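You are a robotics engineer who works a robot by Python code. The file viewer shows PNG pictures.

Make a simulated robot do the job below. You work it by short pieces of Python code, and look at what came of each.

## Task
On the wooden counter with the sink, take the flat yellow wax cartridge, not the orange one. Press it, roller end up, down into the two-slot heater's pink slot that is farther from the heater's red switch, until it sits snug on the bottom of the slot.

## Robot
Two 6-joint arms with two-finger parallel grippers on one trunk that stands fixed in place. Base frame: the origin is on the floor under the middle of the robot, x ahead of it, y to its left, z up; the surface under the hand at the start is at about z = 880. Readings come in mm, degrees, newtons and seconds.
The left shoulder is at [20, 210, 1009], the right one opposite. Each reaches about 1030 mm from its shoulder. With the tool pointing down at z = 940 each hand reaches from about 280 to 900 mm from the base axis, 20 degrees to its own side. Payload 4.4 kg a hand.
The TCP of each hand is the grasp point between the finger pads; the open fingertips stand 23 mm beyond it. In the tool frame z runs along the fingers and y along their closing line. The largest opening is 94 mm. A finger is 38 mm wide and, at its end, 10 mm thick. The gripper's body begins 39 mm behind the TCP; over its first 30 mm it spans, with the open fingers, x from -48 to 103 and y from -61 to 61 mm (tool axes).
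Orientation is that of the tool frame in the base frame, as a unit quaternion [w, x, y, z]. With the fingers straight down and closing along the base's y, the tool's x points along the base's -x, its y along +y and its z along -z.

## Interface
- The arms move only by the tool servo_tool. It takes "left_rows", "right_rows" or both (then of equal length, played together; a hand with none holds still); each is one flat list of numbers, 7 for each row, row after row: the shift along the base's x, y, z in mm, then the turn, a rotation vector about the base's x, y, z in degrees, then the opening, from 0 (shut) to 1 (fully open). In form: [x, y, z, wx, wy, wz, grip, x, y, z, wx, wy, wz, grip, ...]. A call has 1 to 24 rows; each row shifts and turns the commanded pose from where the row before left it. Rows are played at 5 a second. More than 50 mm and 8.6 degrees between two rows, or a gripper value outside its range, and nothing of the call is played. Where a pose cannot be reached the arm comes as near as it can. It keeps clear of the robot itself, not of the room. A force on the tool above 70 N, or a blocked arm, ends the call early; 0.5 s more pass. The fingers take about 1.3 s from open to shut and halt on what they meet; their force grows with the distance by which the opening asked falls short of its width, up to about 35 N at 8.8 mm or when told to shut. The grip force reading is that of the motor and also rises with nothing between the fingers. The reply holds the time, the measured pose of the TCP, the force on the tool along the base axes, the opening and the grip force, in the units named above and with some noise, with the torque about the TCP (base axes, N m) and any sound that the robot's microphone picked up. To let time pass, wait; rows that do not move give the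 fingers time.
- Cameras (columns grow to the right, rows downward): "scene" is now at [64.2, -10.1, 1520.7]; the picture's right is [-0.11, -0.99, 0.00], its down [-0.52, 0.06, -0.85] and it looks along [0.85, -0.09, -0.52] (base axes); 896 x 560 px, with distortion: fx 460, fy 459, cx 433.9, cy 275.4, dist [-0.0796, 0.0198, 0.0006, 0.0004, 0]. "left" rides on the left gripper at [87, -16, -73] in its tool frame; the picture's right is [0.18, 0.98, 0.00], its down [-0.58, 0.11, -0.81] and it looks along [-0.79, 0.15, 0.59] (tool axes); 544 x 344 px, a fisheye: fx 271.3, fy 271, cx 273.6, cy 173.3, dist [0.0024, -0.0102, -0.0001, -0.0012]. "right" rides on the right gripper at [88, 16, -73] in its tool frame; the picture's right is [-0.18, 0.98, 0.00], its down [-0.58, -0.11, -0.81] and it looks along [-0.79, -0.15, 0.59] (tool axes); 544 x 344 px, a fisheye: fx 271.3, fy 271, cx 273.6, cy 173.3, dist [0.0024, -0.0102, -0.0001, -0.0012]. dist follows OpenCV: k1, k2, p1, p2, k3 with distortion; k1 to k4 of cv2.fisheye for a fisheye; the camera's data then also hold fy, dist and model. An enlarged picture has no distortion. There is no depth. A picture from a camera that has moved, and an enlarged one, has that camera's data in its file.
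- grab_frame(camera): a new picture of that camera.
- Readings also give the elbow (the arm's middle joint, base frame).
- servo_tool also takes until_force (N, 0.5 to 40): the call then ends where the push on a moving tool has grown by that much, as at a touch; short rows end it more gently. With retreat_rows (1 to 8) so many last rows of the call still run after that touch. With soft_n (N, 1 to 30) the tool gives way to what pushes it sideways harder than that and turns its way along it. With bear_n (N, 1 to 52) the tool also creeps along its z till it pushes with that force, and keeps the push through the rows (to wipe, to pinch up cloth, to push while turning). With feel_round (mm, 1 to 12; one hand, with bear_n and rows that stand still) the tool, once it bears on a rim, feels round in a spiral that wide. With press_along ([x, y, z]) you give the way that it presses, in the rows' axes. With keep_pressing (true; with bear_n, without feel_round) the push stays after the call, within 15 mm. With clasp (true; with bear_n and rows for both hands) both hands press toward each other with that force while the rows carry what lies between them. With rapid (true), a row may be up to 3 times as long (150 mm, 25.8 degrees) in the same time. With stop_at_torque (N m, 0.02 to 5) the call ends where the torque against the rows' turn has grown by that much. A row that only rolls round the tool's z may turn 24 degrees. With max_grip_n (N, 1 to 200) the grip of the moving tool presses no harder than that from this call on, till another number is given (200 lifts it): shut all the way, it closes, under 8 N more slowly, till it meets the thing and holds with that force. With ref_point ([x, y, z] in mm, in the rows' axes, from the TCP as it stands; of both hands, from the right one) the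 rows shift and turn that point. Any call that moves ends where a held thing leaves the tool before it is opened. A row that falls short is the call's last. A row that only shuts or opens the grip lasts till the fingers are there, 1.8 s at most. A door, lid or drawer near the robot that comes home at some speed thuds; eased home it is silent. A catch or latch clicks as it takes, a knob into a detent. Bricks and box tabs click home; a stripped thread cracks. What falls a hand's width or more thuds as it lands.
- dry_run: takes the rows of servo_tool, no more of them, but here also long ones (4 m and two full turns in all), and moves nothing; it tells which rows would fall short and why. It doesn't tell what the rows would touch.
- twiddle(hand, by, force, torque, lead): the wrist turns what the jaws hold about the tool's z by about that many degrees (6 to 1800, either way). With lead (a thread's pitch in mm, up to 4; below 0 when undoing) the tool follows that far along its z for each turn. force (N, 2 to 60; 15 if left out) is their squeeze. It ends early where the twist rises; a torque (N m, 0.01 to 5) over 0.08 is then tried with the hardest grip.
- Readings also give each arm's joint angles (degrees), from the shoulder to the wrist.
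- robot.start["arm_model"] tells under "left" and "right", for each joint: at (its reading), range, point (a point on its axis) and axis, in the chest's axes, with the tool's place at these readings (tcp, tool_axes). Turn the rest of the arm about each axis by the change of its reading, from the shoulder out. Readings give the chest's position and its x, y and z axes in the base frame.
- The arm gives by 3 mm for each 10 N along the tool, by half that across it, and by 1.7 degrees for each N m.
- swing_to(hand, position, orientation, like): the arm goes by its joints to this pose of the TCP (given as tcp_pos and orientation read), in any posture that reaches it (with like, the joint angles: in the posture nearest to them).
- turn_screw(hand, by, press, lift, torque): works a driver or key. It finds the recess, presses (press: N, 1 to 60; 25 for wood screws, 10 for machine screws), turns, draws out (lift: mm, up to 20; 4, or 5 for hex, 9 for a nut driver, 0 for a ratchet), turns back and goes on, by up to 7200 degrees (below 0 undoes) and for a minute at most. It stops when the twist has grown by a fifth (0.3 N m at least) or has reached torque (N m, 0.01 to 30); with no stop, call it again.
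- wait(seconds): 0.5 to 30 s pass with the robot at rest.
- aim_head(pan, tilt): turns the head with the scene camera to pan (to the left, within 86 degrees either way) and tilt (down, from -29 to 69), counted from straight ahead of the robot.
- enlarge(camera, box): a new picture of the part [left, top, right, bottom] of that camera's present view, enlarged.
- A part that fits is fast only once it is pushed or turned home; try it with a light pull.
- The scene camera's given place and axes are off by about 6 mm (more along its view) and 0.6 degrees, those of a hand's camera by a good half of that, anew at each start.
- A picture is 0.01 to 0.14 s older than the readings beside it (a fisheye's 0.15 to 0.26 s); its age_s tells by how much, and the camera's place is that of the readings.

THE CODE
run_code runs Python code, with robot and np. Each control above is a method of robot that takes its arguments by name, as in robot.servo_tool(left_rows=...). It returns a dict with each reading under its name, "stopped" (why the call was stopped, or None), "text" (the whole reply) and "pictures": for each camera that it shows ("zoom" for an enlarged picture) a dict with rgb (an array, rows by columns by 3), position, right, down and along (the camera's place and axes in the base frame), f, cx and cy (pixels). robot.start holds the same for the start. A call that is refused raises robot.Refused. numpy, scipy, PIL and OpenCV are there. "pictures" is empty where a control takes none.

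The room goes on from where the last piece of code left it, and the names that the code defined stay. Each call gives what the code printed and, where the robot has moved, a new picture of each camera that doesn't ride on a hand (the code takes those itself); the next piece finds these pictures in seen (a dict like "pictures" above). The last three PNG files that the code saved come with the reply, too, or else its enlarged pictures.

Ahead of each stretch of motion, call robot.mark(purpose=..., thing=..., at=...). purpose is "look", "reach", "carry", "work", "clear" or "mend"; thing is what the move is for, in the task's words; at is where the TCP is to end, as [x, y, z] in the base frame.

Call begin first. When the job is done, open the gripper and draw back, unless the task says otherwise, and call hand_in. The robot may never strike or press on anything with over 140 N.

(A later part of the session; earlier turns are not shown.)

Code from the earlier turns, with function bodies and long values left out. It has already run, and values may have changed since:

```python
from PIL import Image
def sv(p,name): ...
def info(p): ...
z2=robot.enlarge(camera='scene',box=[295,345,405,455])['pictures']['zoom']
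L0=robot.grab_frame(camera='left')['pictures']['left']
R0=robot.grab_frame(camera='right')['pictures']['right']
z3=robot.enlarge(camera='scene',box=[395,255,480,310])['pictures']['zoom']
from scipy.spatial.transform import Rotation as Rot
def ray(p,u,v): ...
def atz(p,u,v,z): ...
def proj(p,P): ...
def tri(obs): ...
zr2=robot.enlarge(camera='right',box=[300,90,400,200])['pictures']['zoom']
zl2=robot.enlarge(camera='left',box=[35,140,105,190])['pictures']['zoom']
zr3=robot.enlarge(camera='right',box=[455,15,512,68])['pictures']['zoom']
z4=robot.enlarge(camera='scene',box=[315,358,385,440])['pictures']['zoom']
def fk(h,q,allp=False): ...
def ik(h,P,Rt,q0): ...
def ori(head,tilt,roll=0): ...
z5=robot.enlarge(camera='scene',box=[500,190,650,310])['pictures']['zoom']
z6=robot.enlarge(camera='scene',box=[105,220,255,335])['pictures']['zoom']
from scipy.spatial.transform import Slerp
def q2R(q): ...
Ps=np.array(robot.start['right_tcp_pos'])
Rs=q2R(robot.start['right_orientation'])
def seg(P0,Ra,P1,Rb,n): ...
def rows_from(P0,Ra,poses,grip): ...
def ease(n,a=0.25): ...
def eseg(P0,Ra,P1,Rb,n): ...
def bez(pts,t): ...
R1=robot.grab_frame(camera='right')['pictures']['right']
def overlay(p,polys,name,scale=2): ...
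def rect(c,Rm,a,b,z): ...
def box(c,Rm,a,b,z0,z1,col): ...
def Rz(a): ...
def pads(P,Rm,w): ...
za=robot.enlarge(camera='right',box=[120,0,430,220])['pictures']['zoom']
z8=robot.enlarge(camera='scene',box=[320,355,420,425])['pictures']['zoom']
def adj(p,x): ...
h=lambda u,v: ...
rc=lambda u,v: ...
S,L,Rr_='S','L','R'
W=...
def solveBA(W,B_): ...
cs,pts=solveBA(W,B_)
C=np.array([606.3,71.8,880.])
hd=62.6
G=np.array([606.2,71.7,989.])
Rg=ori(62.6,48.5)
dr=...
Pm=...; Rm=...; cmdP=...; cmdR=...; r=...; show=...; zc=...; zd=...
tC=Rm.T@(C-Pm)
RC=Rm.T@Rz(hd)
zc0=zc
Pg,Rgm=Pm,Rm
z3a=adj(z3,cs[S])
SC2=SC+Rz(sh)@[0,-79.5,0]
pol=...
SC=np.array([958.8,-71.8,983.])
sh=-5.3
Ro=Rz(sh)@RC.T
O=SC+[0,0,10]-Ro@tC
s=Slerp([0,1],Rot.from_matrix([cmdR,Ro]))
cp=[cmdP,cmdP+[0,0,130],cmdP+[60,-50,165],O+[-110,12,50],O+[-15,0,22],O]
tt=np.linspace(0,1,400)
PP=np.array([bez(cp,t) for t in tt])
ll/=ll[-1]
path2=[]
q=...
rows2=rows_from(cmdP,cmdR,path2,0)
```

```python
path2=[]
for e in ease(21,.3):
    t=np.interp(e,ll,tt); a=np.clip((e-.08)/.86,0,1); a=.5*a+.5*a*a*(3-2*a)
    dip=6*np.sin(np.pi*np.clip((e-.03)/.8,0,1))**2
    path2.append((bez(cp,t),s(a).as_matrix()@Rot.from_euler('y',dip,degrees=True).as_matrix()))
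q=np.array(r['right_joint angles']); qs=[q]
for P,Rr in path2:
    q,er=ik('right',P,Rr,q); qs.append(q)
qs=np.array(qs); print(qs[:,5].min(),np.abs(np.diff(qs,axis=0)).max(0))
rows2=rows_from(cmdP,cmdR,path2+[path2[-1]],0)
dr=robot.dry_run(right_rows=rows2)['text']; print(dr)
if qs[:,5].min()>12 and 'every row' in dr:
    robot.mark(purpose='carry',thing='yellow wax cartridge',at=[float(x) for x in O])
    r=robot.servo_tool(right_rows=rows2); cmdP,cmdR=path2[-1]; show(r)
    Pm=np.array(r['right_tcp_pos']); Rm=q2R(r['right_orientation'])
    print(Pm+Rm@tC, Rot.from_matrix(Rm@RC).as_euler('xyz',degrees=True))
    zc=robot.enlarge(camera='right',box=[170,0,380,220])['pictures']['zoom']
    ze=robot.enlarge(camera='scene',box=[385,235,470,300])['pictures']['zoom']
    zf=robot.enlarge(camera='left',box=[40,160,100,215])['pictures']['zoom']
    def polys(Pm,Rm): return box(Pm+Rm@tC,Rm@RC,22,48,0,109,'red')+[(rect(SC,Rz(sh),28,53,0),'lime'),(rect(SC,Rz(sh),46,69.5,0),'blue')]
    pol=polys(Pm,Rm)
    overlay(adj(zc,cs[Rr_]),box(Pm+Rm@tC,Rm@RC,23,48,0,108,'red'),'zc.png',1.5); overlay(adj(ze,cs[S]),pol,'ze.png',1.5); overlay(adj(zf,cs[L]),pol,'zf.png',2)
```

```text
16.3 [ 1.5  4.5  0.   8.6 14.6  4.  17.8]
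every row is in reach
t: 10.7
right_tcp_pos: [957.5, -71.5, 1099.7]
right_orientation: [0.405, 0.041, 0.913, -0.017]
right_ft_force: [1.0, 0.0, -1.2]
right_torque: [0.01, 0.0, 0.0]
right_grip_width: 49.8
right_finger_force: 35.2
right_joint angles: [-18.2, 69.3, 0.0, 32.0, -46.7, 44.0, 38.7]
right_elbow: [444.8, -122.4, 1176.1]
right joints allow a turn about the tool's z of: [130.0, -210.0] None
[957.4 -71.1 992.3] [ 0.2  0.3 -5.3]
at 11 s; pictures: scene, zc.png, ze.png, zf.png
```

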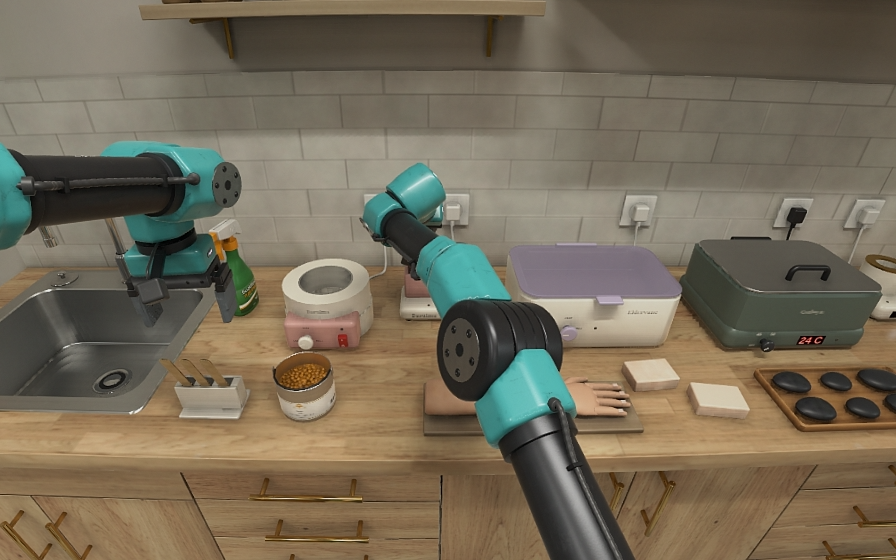

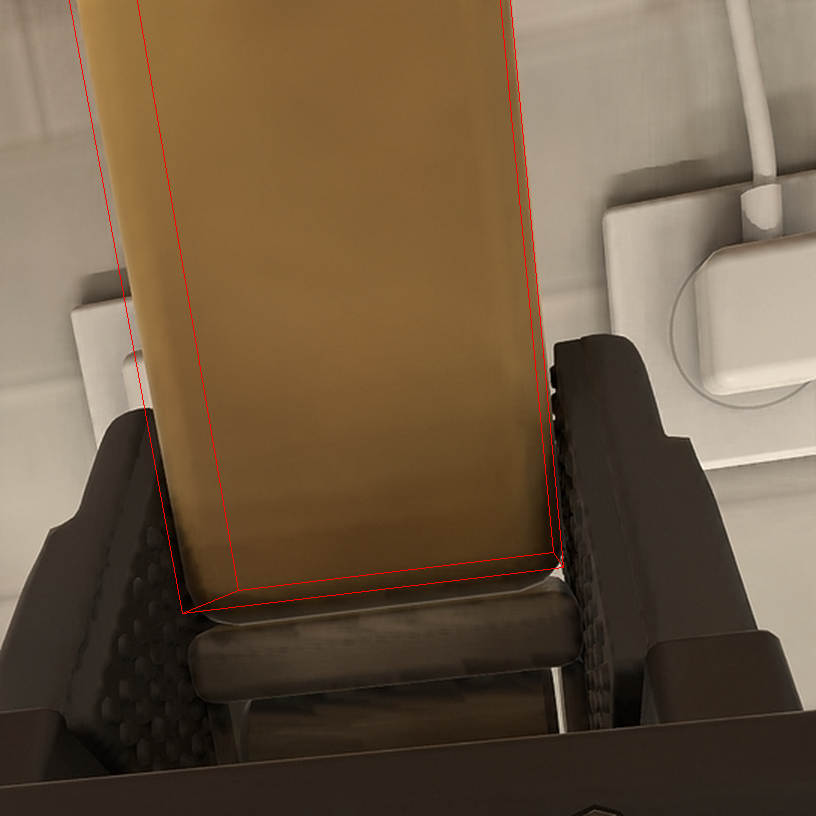

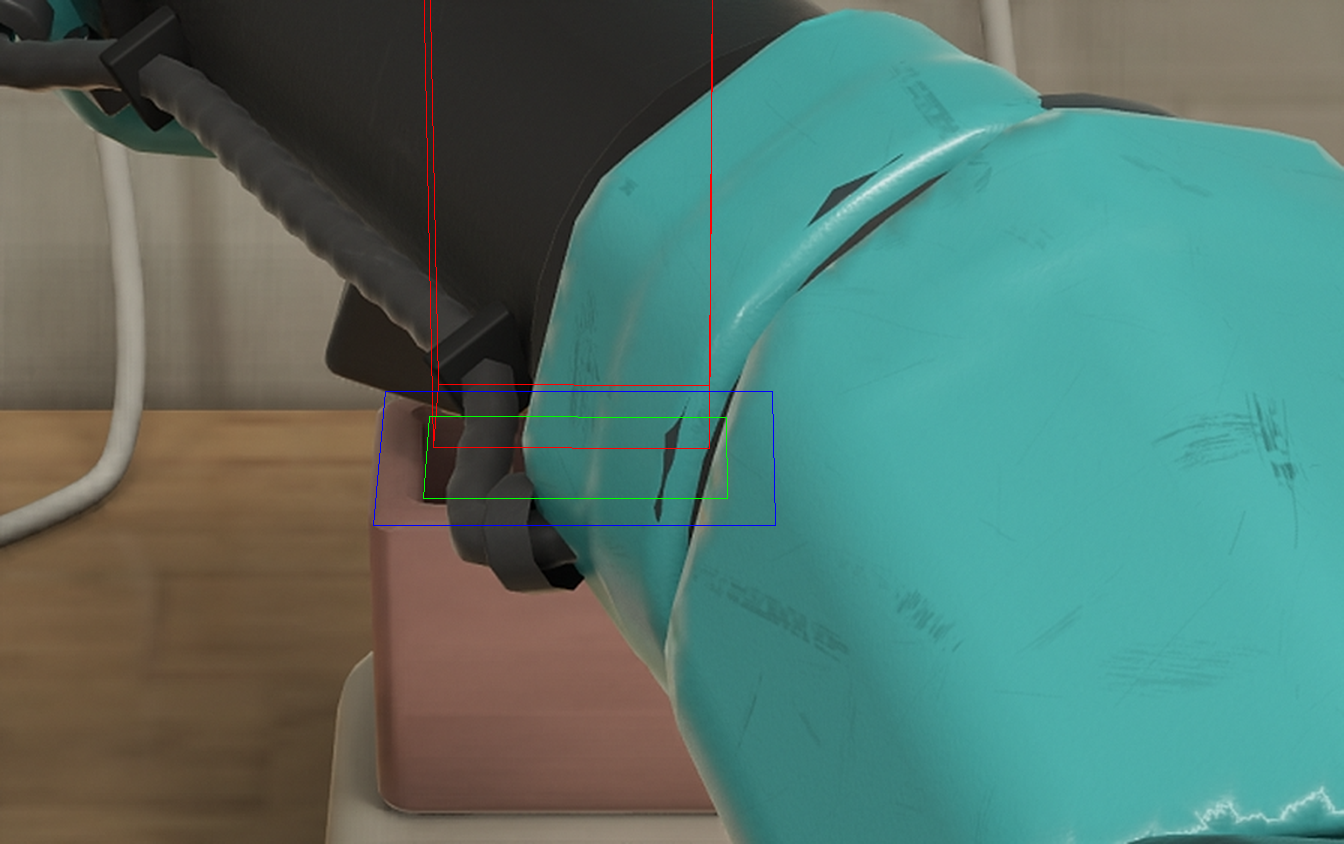

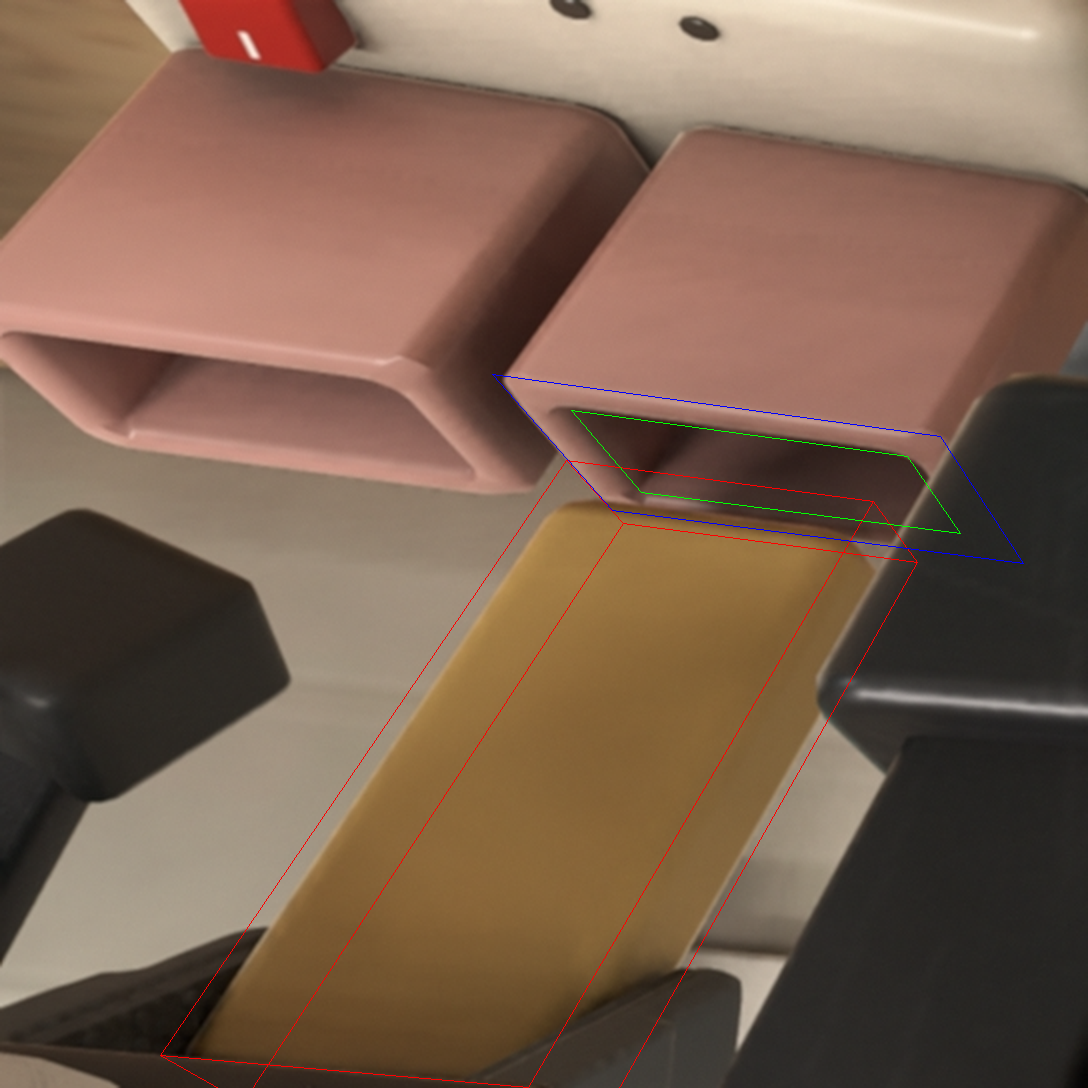

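```python
g=robot.grab_frame(camera='right'); print(g['text']); R2=g['pictures']['right']
Image.fromarray(R2['rgb']).resize((1088,688),Image.LANCZOS).save('r2.png')
for p,(P_,R_) in [(R0,(Ps,Rs)),(zc0,(Pg,Rgm)),(R2,(Pm,Rm))]:
    print(R_.T@(p['position']-P_), (1000*R_.T@p['along']), (1000*R_.T@p['right']))
zg=robot.enlarge(camera='left',box=[15,185,90,250])['pictures']['zoom']; overlay(adj(zg,cs[L]),pol+pads(Pm,Rm,50),'zg.png',2)
zh=robot.enlarge(camera='right',box=[60,0,480,200])['pictures']['zoom']; overlay(adj(zh,cs[Rr_]),pol,'zh.png',2)
```

```text
taken
[ 88.2  16.6 -72.4] [-791.7 -147.5  593. ] [-183.7  983.    -0.8]
[ 89.   17.3 -72.9] [-793.5 -148.7  590.2] [-184.4  982.8   -0.5]
[ 86.9  18.3 -73.9] [-794.  -148.9  589.6] [-184.1  983.     0.3]
at 11 s; pictures: r2.png, zg.png, zh.png
```

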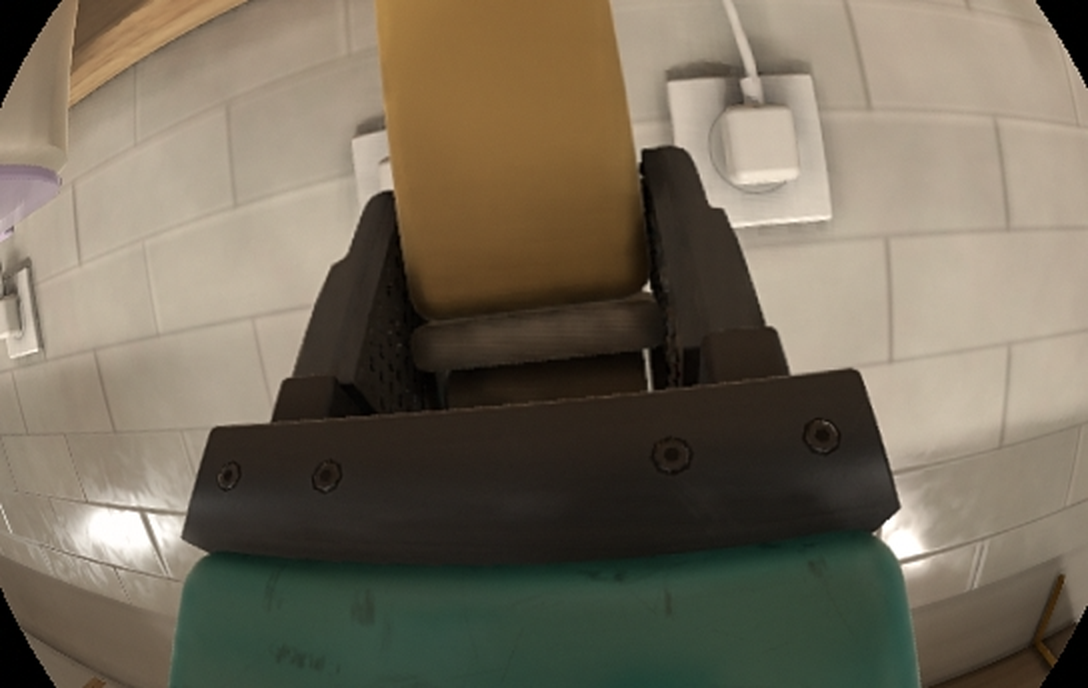

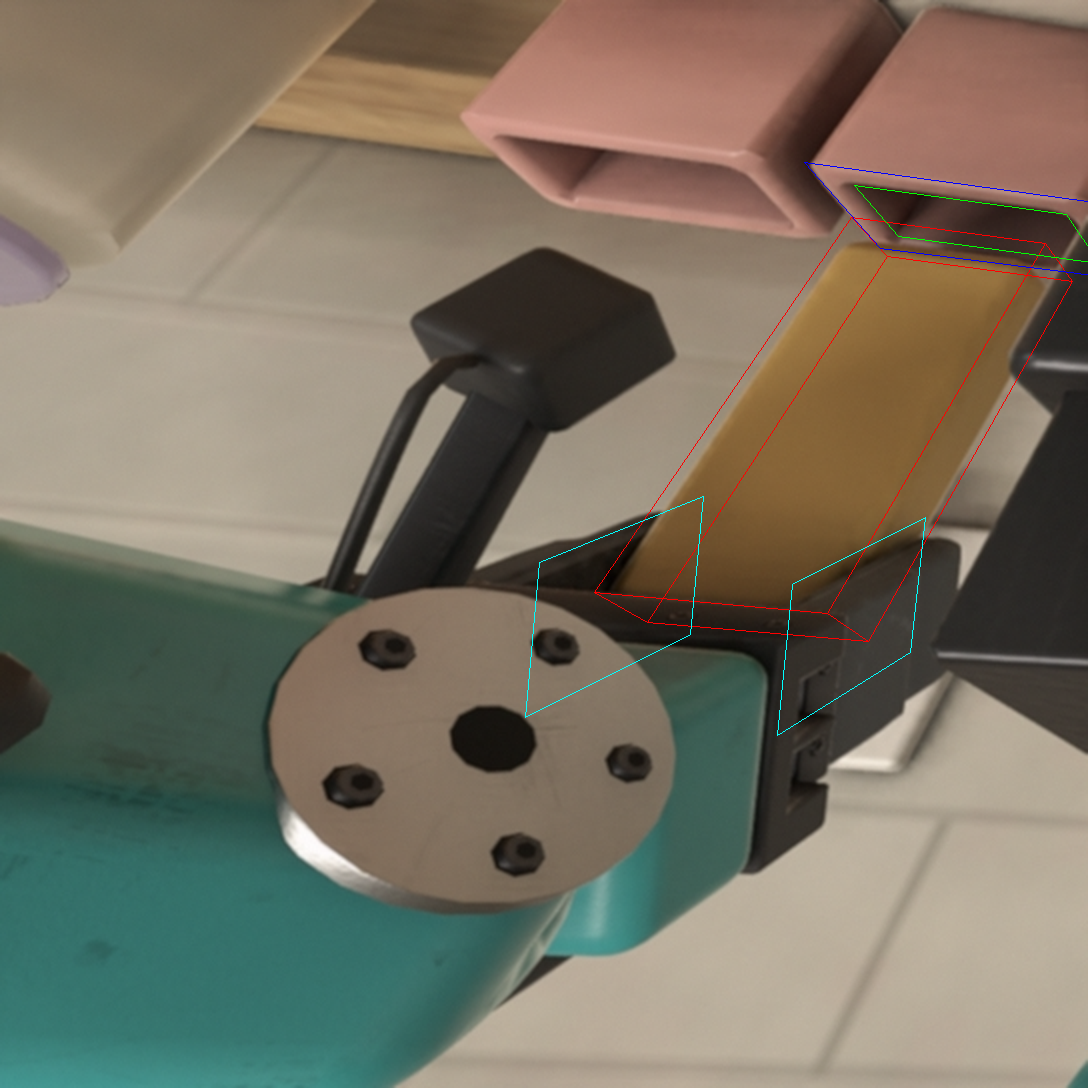

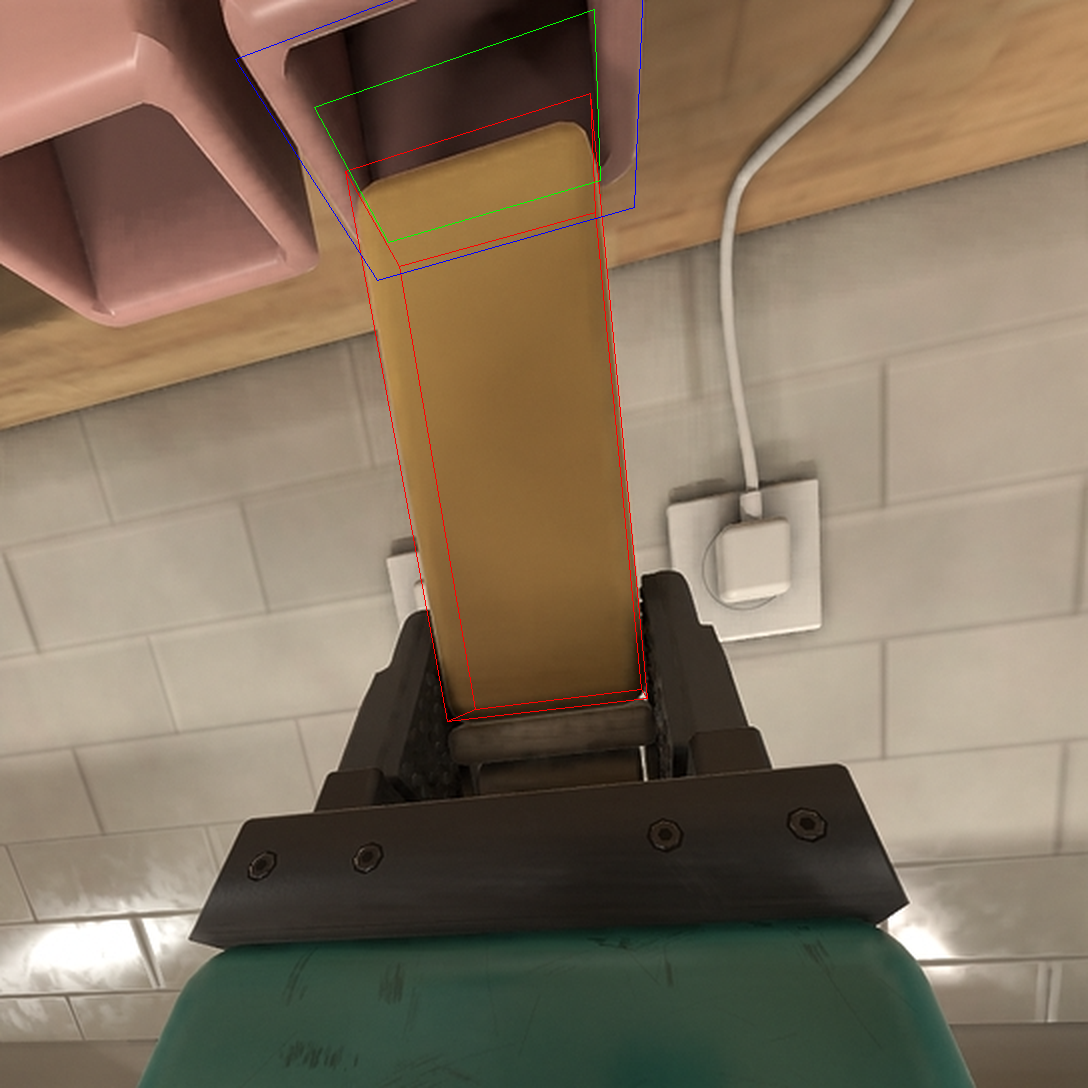

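```python
for p in (zc,R2,zh): print(p['position'],np.round(p['along'],4).tolist())
for p in (zl2,zf,zg): print(p['position'],np.round(p['along'],4).tolist())
def crop(p,b,s,name):
    im=Image.fromarray(p['rgb']).crop(b); im=im.resize((im.width*s,im.height*s),Image.BICUBIC); 
    a=np.asarray(im).astype(float); a=255*(a/255)**.7; Image.fromarray(a.astype('uint8')).save(name)
crop(zh,(0,0,340,180),4,'a.png'); crop(zg,(290,250,500,450),5,'b.png'); crop(z3,(90,85,810,235),2,'c.png')
```

```text
[ 846.5  -43.2 1084.9] [0.9529, -0.2347, 0.1925]
[ 846.5  -43.2 1084.9] [0.9529, -0.2347, 0.1925]
[ 846.5  -43.2 1084.9] [0.9529, -0.2347, 0.1925]
[ 508.4  254.3 1236.9] [0.7937, 0.1452, -0.5908]
[ 508.5  254.4 1236.9] [0.7937, 0.1453, -0.5908]
[ 508.5  254.4 1236.9] [0.7937, 0.1453, -0.5908]
at 11 s; pictures: a.png, b.png, c.png
```

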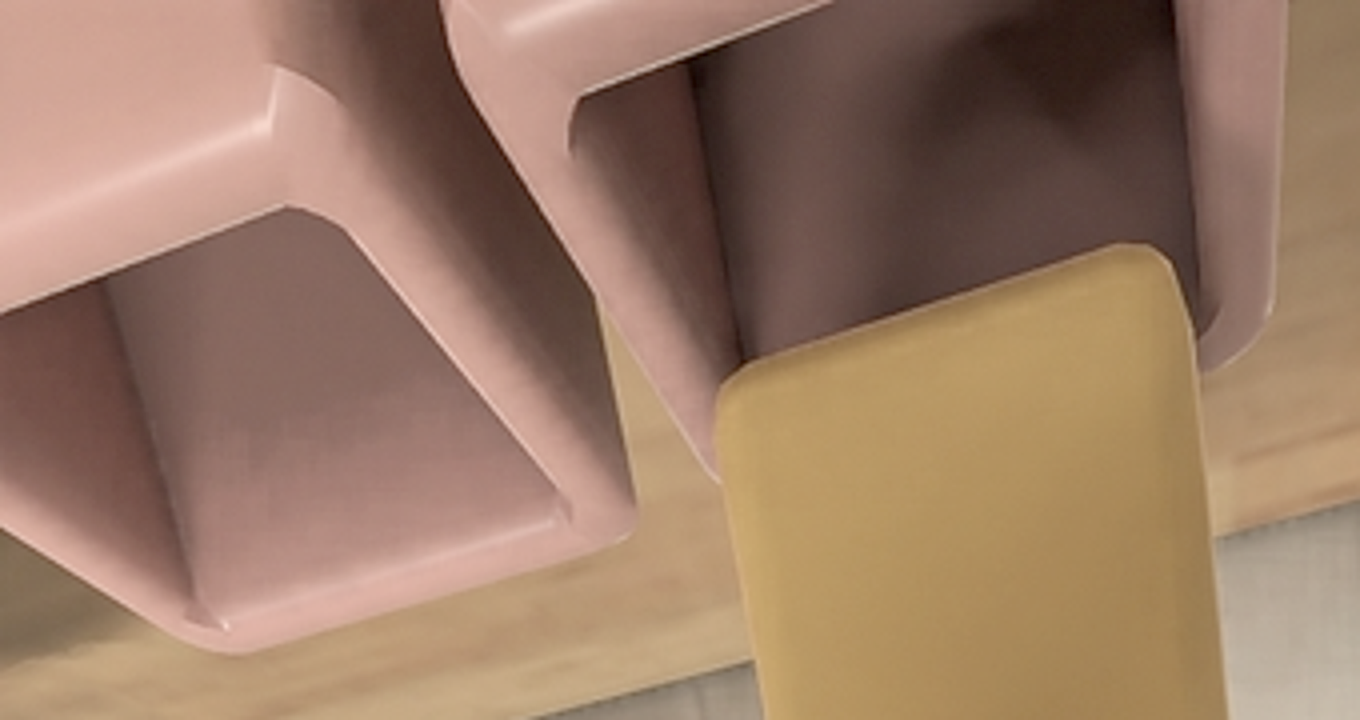

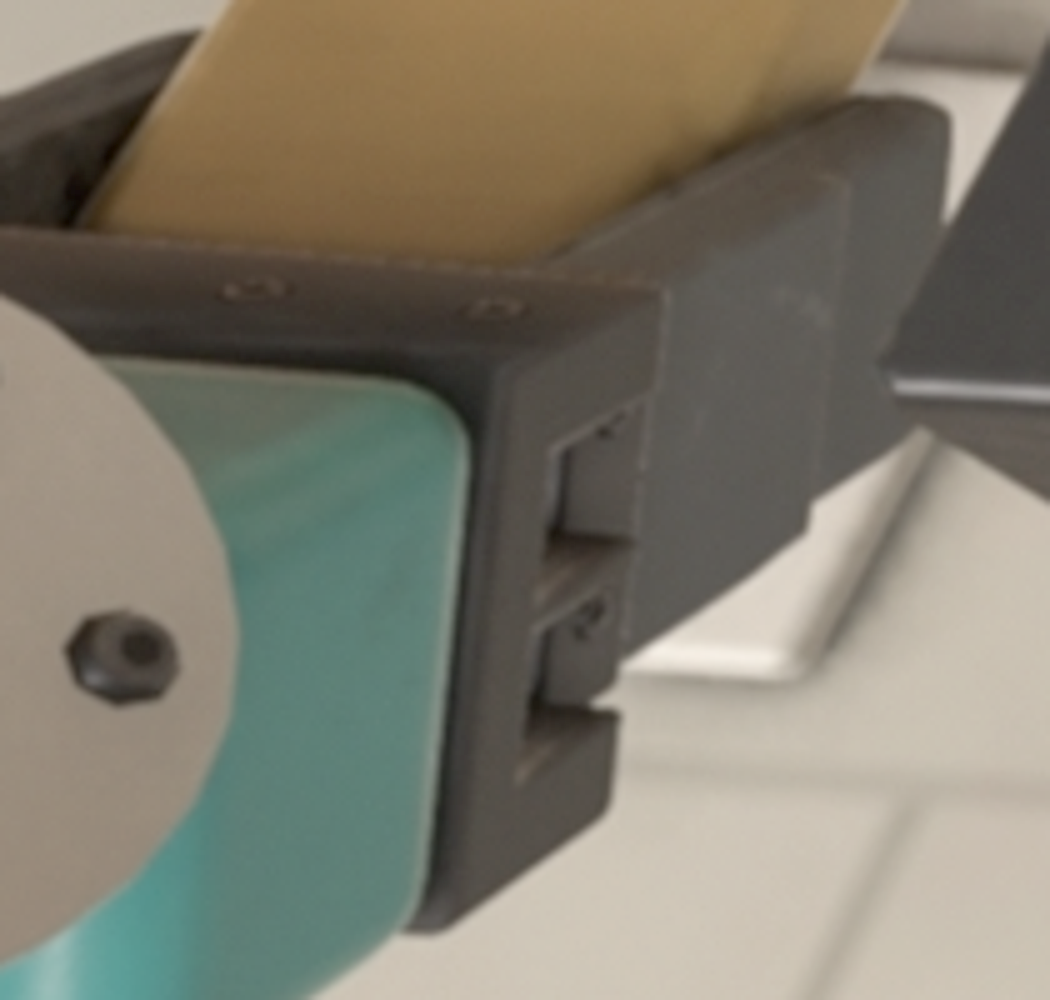

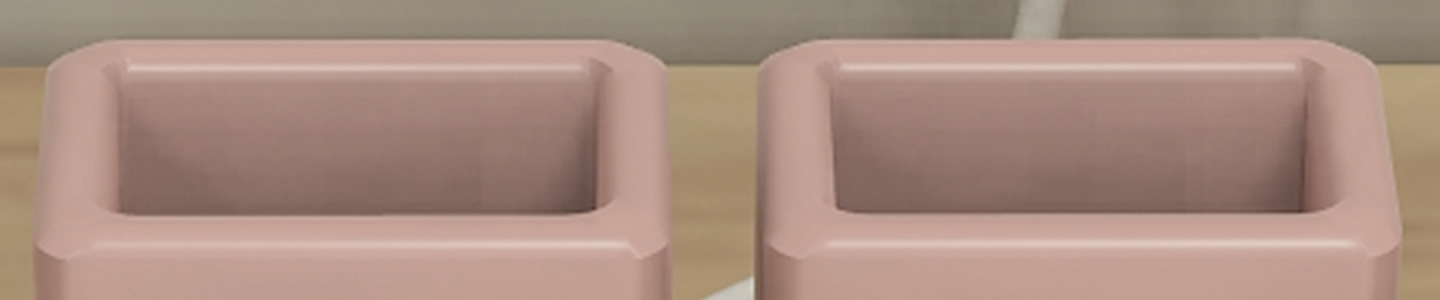

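```python
def mount(side):
    t=np.array([88,16,-73.]) if side=='R' else np.array([87.4,-16,-73.])
    sg=1 if side=='R' else -1
    al=np.array([-.7929,-.1475*sg,.5914]); ri=np.array([-.183*sg,.9831,0]); al/=np.linalg.norm(al); ri-=al*(ri@al); ri/=np.linalg.norm(ri)
    return t,np.array([ri,np.cross(al,ri),al]).T
def toolpose(p,side='R'):
    t,Bm=mount(side); B=np.array([p['right'],p['down'],p['along']]).T
    Rt=Rot.from_matrix(B@Bm.T).as_matrix(); return p['position']-Rt@t,Rt
T0,TL,T1,Tg,T2=toolpose(R0),toolpose(L0,'L'),toolpose(R1),toolpose(zc0),toolpose(R2)
print([T[0] for T in (T0,TL,T1,Tg,T2)])
ca=lambda u,v:(u/4-.5,v/4-.5); cb=lambda u,v:(290+u/5-.5,250+v/5-.5); cc=lambda u,v:(90+u/2-.5,85+v/2-.5)
B2=[(T1,-2,(Rr_,za,*h(60,975))),(T1,-1,(Rr_,za,*h(229,962))),(T1,1,(Rr_,za,*h(704,926))),(T1,2,(Rr_,za,*h(930,909))),
(T0,2,(S,z5,343,299)),(T0,1,(S,z5,413,296)),(TL,-2,(S,z6,565,303)),(TL,-1,(S,z6,494,307)),
(TL,-2,(L,L0,*h(271,480))),(TL,-1,(L,L0,*h(415,499))),(TL,1,(L,L0,*h(751,515))),(TL,2,(L,L0,*h(849,511))),
(T2,1,(L,zg,*cb(256,290))),(T2,2,(L,zg,*cb(496,309)))]
flip=np.diag([-1.,-1,1])
B2+=[((T1[0],T1[1]@flip),-2,(S,z8,460,76)),((T1[0],T1[1]@flip),-1,(S,z8,506,13)),((Tg[0],Tg[1]@flip),-1,(S,zd,603/1.5,217/1.5)),((Tg[0],Tg[1]@flip),1,(S,zd,660/1.5,140/1.5))]
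W2=dict(W)
W2['RFL']=[(S,z3,*cc(800,259)),(L,zf,*h(400,357)),(Rr_,zh,*ca(277,66)),(Rr_,zr2,294,462)]
W2['RiBR']=[(S,z3,*cc(1306,84)),(L,zf,*h(133,412)),(Rr_,zh,*ca(192,598))]
W2['RiBL']=[(S,z3,*cc(833,86)),(Rr_,zh,*ca(557,495))]
W2['LFL']=W['LFL'][:2]
cs2,pts2=solveBA(W2,B2)
d=pts2['far']-pts2['near']; print(np.degrees(np.arctan2(d[1],d[0])),(pts2['far']+pts2['near'])/2)
print(tri([(adj(z2,cs2[S]),465,477),(adj(zr3,cs2[Rr_]),122,141)]),tri([(adj(z2,cs2[S]),530,386),(adj(zr3,cs2[Rr_]),8,274)]))
```

```text
[array([ 529.7, -230.6, 1218.2]), array([ 595.9,  270. , 1164. ]), array([ 580.4,   27.2, 1034.6]), array([604.9,  71.4, 986.7]), array([ 957.7,  -69.4, 1101.3])]
cost 100.68335772791451 max 26.329688531142903
[[-2.36, 0.05, -0.08, -0.12, 0.04, -0.26], [-0.88, -0.66, 1.31, 0.13, -0.02, 0.11], [2.42, 5.37, 3.24, 0.34, 0.05, -0.46]] [ 26.8 -50.6  21.2  38.7]
near [ 584.4   82.4 1011.8] [0.9 0.3 0.6 0.3]
far [ 626.3   61.  1012. ] [1.4 0.4 1.3 0.7]
lampL [901.7 -86.2 921.7] [0.2 0.1]
lampR [ 899.6 -106.   921.9] [0.1 0. ]
RFR [ 924.3 -180.7  982.1] [1.4 0.2 0.8]
RFL [ 929.  -117.7  980.5] [0.1 0.4 0.4 0.3]
LFR [ 932.1 -101.3  981.1] [0.8 0.1 0.4]
LFL [939.8 -38.5 979.5] [0.3 0.1]
swI [ 908.9 -156.5  932. ] [0.8 0.2 0.2]
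plamp [800.2  97.9 946.7] [0.8 2.8 0.6]
pI [790.1  98.7 926.7] [0.5 2.2 0.5]
pO [793.5  98.7 909.6] [0.3 2.  0.5]
melt [803.4 146.1 917.8] [0.6 2.2 0.2]
work [806.3 169.1 950.1] [0.6 2.8 0.1]
RiBR [ 959.7 -179.   980.4] [0.5 1.2 0.9]
RiBL [ 965.4 -126.   980.8] [0.5 0.2]
-27.090457422896396 [ 605.3   71.7 1011.9]
(array([580.6,  72.4, 883.4]), [0.2741944820224385, 0.27419448202231406]) (array([620.2,  52.3, 880.5]), [0.9611949902547522, 0.9611949902547031])
at 11 s; pictures: none, as the robot has not moved
```

```python
def boltres(cs,B,b=(26.8,-50.6,21.2,38.7)):
    out=[]
    for (P,Rt),k,o in B:
        X=P+Rt@np.array([b[0],np.sign(k)*(b[2] if abs(k)==1 else b[3]),b[1]]); oo,d=ray(adj(o[1],cs[o[0]]),*o[2:]); out.append(np.linalg.norm(np.cross(X-oo,d)))
    return np.array(out)
br=boltres(cs2,B2); print(br)
B3=[b for b,e in zip(B2,br) if e<4]
cs2,pts2=solveBA(W2,B3)
d=pts2['far']-pts2['near']; hd2=90+np.degrees(np.arctan2(d[1],d[0])); C2=(pts2['far']+pts2['near'])/2; C2[2]=880; print(hd2,C2)
z3a=adj(z3,cs2[S]); zr=982.5
Q={n:atz(z3a,*uv,zr) for n,uv in dict(inFL=(149,192),inFR=(389,191),inBL=(149,116),inBR=(390,115),RinFL=(508,191),RinFR=(750,190)).items()}; print(Q)
SCn=(Q['inFL']+Q['inFR']+Q['inBL']+Q['inBR'])/4; dd=Q['inFL']-Q['RinFR']; shn=-np.degrees(np.arctan2(dd[0],dd[1])); print(SCn,shn)
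tC2=Tg[1].T@(C2-Tg[0]); RC2=Tg[1].T@Rz(hd2)
Cn=T2[0]+T2[1]@tC2; Rn=T2[1]@RC2; print(Cn,Rot.from_matrix(Rn).as_euler('xyz',degrees=True))
from scipy.spatial import ConvexHull
def rbox(c,Rm_,a,b,hh,r_):
    dirs=np.random.default_rng(0).normal(size=(600,3)); dirs/=np.linalg.norm(dirs,axis=1)[:,None]
    P=np.vstack([np.array([sx*(a/2-r_),sy*(b/2-r_),z])+r_*dirs for sx in(-1,1) for sy in (-1,1) for z in (r_,hh-r_)])
    return P@Rm_.T+c
def sil(p,P):
    v=ConvexHull(proj(p,P)).vertices; return P[np.r_[v,v[0]]]
def slotpol(c,a):
    o=[]
    for cc_ in (c,c+Rz(a)@[0,-79.5,0]): o+=[(rect(cc_,Rz(a),27,53,-2),'lime'),(rect(cc_,Rz(a),44,70,-2),'blue')]
    return o
for p,c,n in [(zh,Rr_,'a.png'),(zf,L,'b.png')]:
    pa=adj(p,cs2[c]); overlay(pa,slotpol(SCn,shn)+[(sil(pa,rbox(Cn,Rn,22,48,110,4)),'red')],n,2)
pa=adj(z4,cs2[S]); overlay(pa,[(sil(pa,rbox(C2,Rz(hd2),22,48,110,4)),'red')],'c.png',1.5)
```

```text
[ 0.3  0.2  0.1  0.2  0.3  0.2  0.3  0.1  0.   0.1  0.1  0.1  0.4  0.1
  0.6  0.5 13.9 34.4]
cost 20.048737813141468 max 2.891404680069662
[[-2.59, -0.55, -1.22, -0.17, 0.05, -0.23], [-0.8, -0.31, 1.05, 0.12, -0.03, 0.18], [2.41, 5.78, 2.99, 0.42, 0.04, -0.41]] [ 27.  -51.1  21.1  38.6]
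near [ 584.4   82.6 1011.9] [0.7 0.2 0.9 0.3]
far [ 626.2   61.  1012. ] [1.1 0.4 1.7 0.6]
lampL [901.3 -86.1 921.8] [0.1 0.1]
lampR [ 899.2 -105.9  922. ] [0. 0.]
RFR [ 924.  -180.8  982. ] [1.4 0.2 0.8]
RFL [ 928.7 -117.7  980.4] [0.1 0.4 0.5 0.3]
LFR [ 931.8 -101.3  981.2] [0.9 0.1 0.4]
LFL [939.4 -38.3 979.7] [0.3 0.2]
swI [ 908.5 -156.5  931.9] [0.7 0.2 0.2]
plamp [800.8  98.2 946.2] [0.7 2.6 0.4]
pI [790.7  99.1 926.2] [0.4 1.8 0.3]
pO [794.1  99.1 909. ] [0.2 1.6 0.3]
melt [804.  146.6 917.2] [0.5 2.  0.1]
work [806.9 169.6 949.6] [0.6 2.6 0.1]
RiBR [ 959.3 -179.   980.4] [0.5 1.2 0.9]
RiBL [ 965.1 -126.   980.7] [0.5 0.2]
62.74990802677212 [605.3  71.8 880. ]
{'inFL': array([941.6, -44. , 982.5]), 'inFR': array([936.9, -96.4, 982.5]), 'inBL': array([974.2, -45.9, 982.5]), 'inBR': array([969.4, -99.9, 982.5]), 'RinFL': array([ 934.3, -122.4,  982.5]), 'RinFR': array([ 929.5, -175.3,  982.5])}
[955.5 -71.6 982.5] -5.276146279657514
[957.8 -69.3 994.6] [ 0.1  0.2 -5.2]
at 11 s; pictures: a.png, b.png, c.png
```

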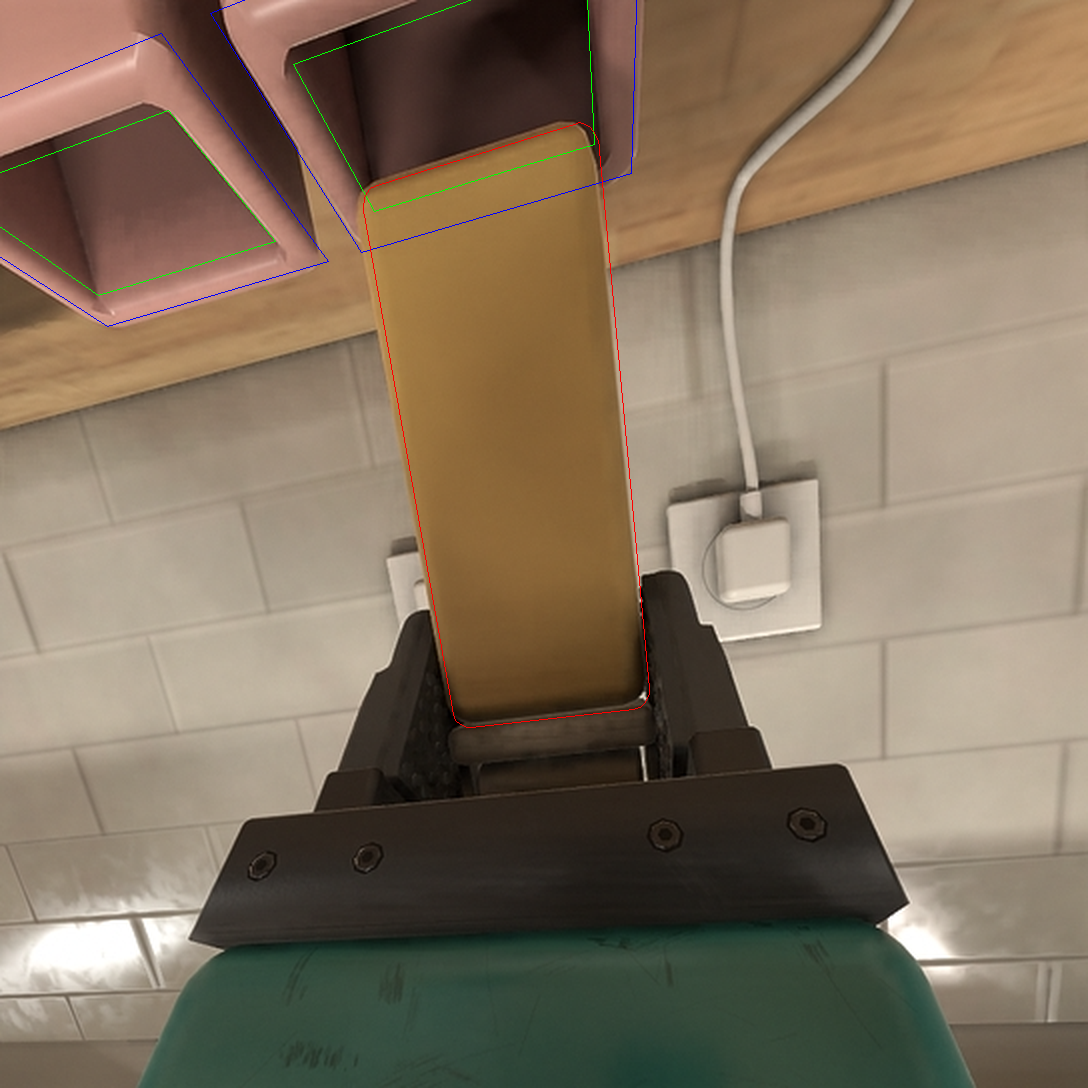

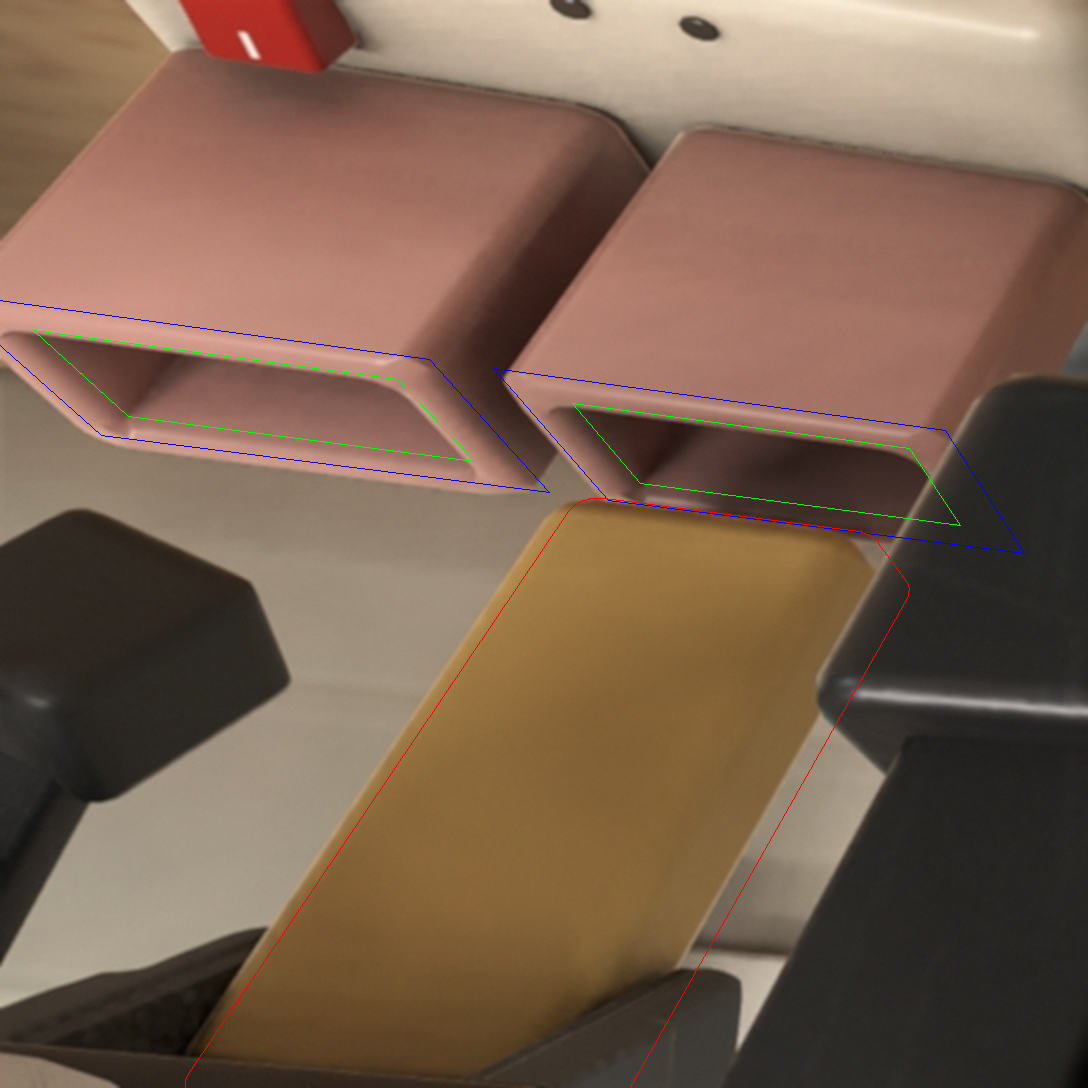

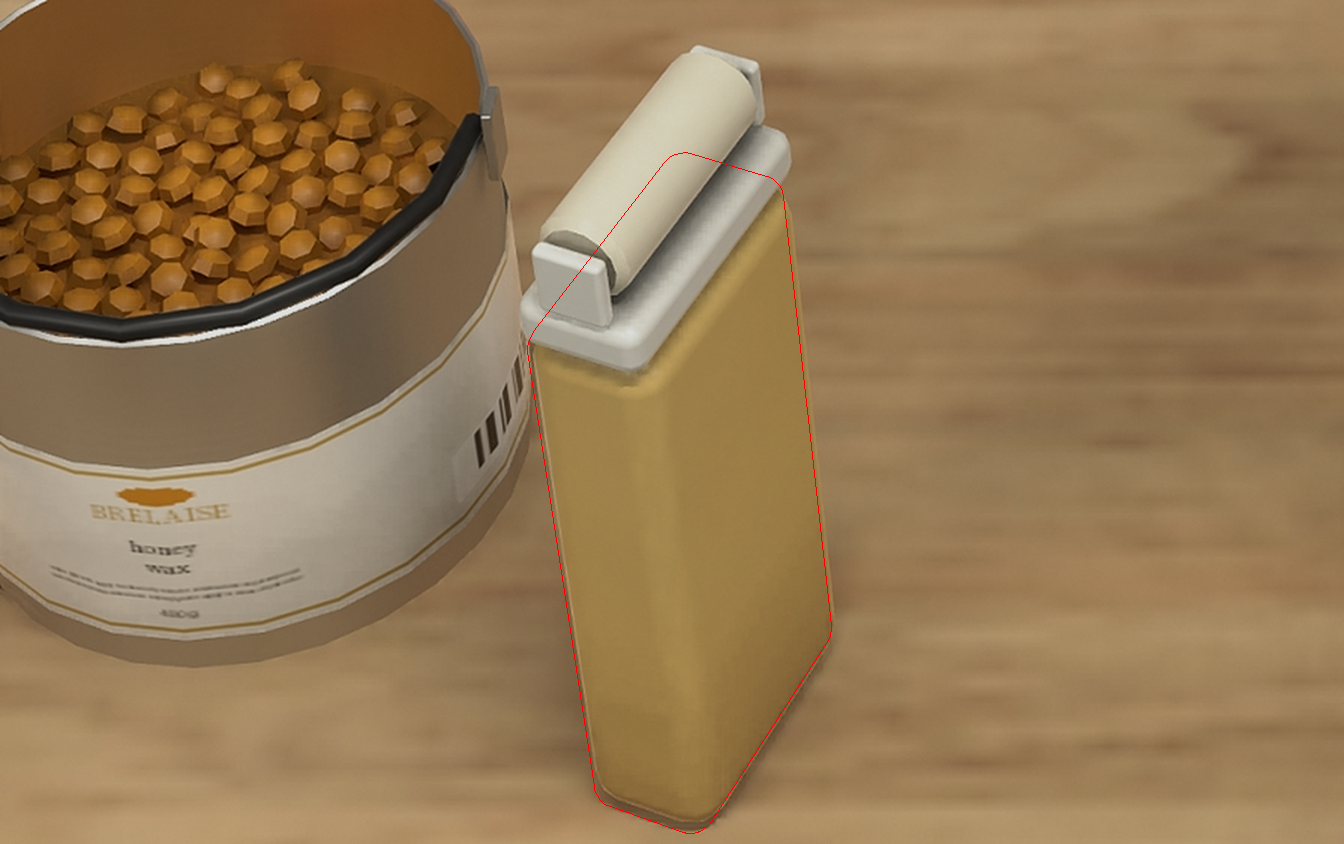

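```python
def bias(): pass
tgt=cmdP+[-1.0,-1.3,-80]
robot.mark(purpose='work',thing='yellow wax cartridge into the pink slot farther from the red switch',at=[float(tgt[0]),float(tgt[1]),1028.0])
rows=[-.5,-.65,-5,0,0,0,0]*2+[0,0,-5,0,0,0,0]*10+[0,0,-2.5,0,0,0,0]*8
r=robot.servo_tool(right_rows=rows,until_force=10); show(r)
def look():
    zc=robot.enlarge(camera='right',box=[170,0,380,220])['pictures']['zoom']
    zf=robot.enlarge(camera='left',box=[30,120,110,205])['pictures']['zoom']
    T=toolpose(zc); Cn=T[0]+T[1]@tC2; Rn=T[1]@RC2; print('tool',T[0],'foot',Cn,Rot.from_matrix(Rn).as_euler('xyz',degrees=True))
    for p,c,n in [(zc,Rr_,'a.png'),(zf,L,'b.png')]:
        pa=adj(p,cs2[c]); overlay(pa,slotpol(SCn,shn)+[(sil(pa,rbox(Cn,Rn,22,48,110,4)),'red')],n,1.5)
    return zc,zf
zc3,zf3=look()
```

```text
t: 15.1
right_tcp_pos: [956.3, -72.1, 1031.7]
right_orientation: [0.408, 0.04, 0.912, -0.018]
right_ft_force: [-0.4, 0.4, 0.2]
right_torque: [-0.04, 0.03, -0.01]
right_grip_width: 49.8
right_finger_force: 34.7
right_joint angles: [-15.6, 67.0, 0.0, 48.1, -60.1, 33.5, 54.4]
right_elbow: [447.7, -148.5, 1183.9]
right joints allow a turn about the tool's z of: [120.0, -220.0]
stopped in row 19 (right hand): the force on the tool changed by as much as was asked; the commanded pose now lies on the row's line, as far along as the tool got stopped in row 19 (right hand): the force on the tool changed by as much as was asked; the commanded pose now lies on the row's line, as far along as the tool got
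tool [ 956.7  -71.7 1032.6] foot [957.3 -71.7 925.9] [ 0.1 -0.  -5. ]
at 15 s; pictures: scene, a.png, b.png
```

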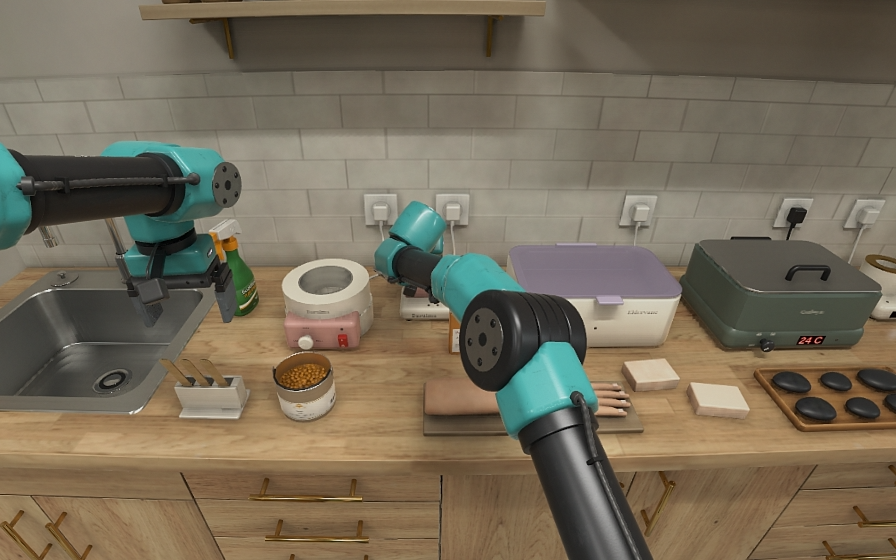

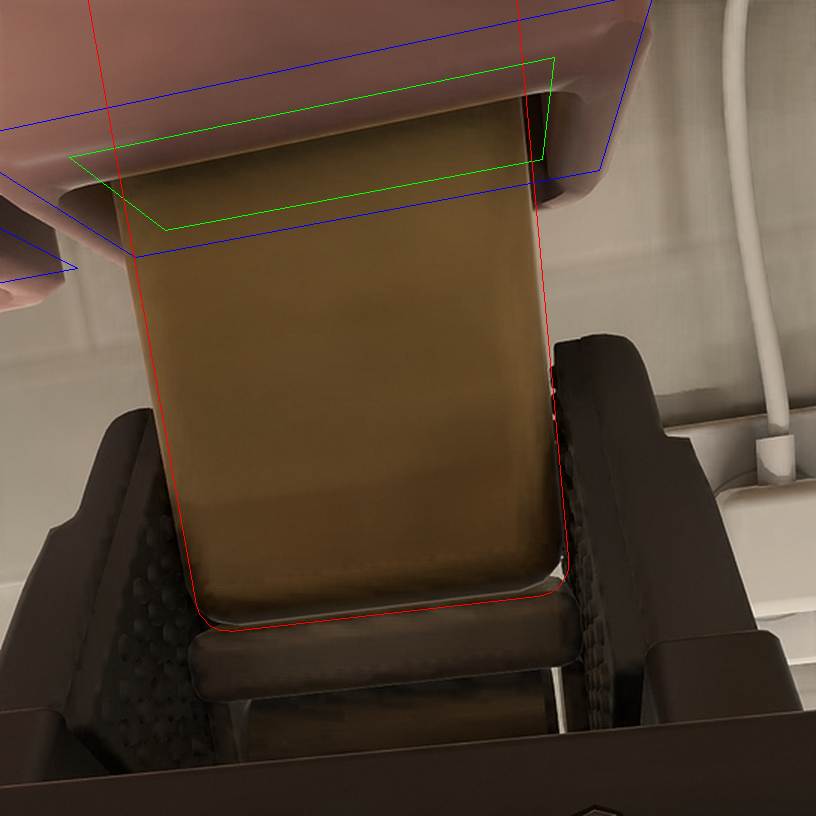

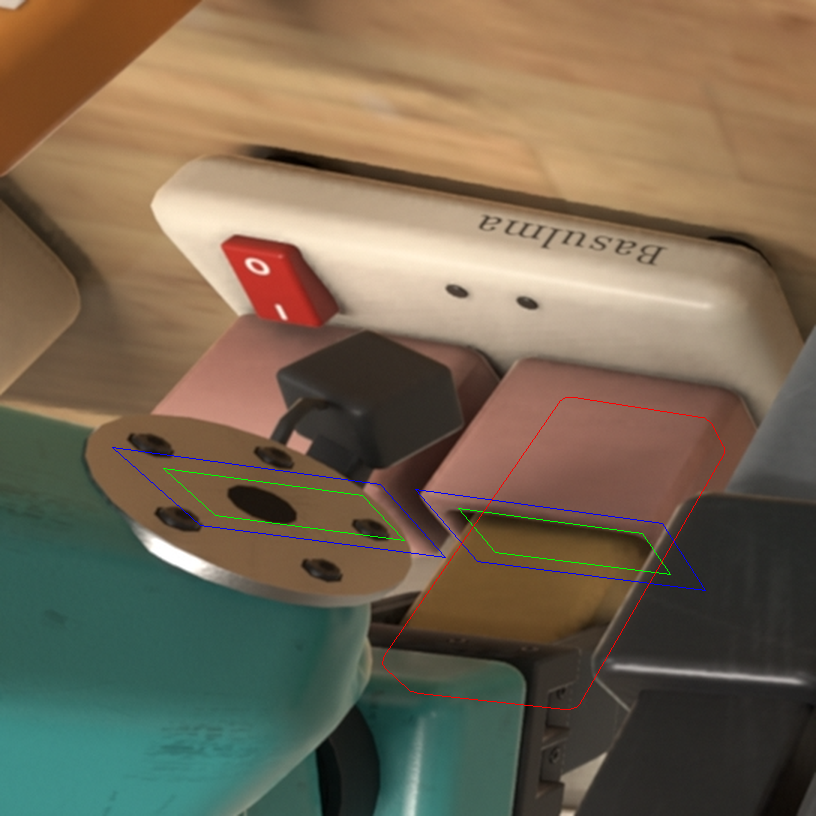

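```python
robot.mark(purpose='work',thing='press the yellow wax cartridge snug onto the bottom of the slot',at=[957.0,-72.0,1026.0])
r=robot.servo_tool(right_rows=[0.1,0,-1,0,0,0,0]*16,until_force=28); show(r)
zc4,zf4=look()
```

```text
t: 19.1
right_tcp_pos: [956.3, -72.6, 1031.5]
right_orientation: [0.41, 0.039, 0.911, -0.017]
right_ft_force: [0.2, 0.2, 1.5]
right_torque: [0.02, 0.01, 0.02]
right_grip_width: 49.8
right_finger_force: 35.5
right_joint angles: [-15.5, 66.9, 0.0, 48.3, -60.3, 33.3, 54.6]
right_elbow: [450.2, -144.7, 1186.5]
right joints allow a turn about the tool's z of: [120.0, -220.0]
stopped in row 16 (right hand): the force on the tool changed by as much as was asked; the commanded pose now lies on the row's line, as far along as the tool got stopped in row 16 (right hand): the force on the tool changed by as much as was asked; the commanded pose now lies on the row's line, as far along as the tool got
tool [ 956.3  -72.5 1031.7] foot [957.1 -72.7 925. ] [ 0.1 -0.1 -5. ]
at 19 s; pictures: scene, a.png, b.png
```

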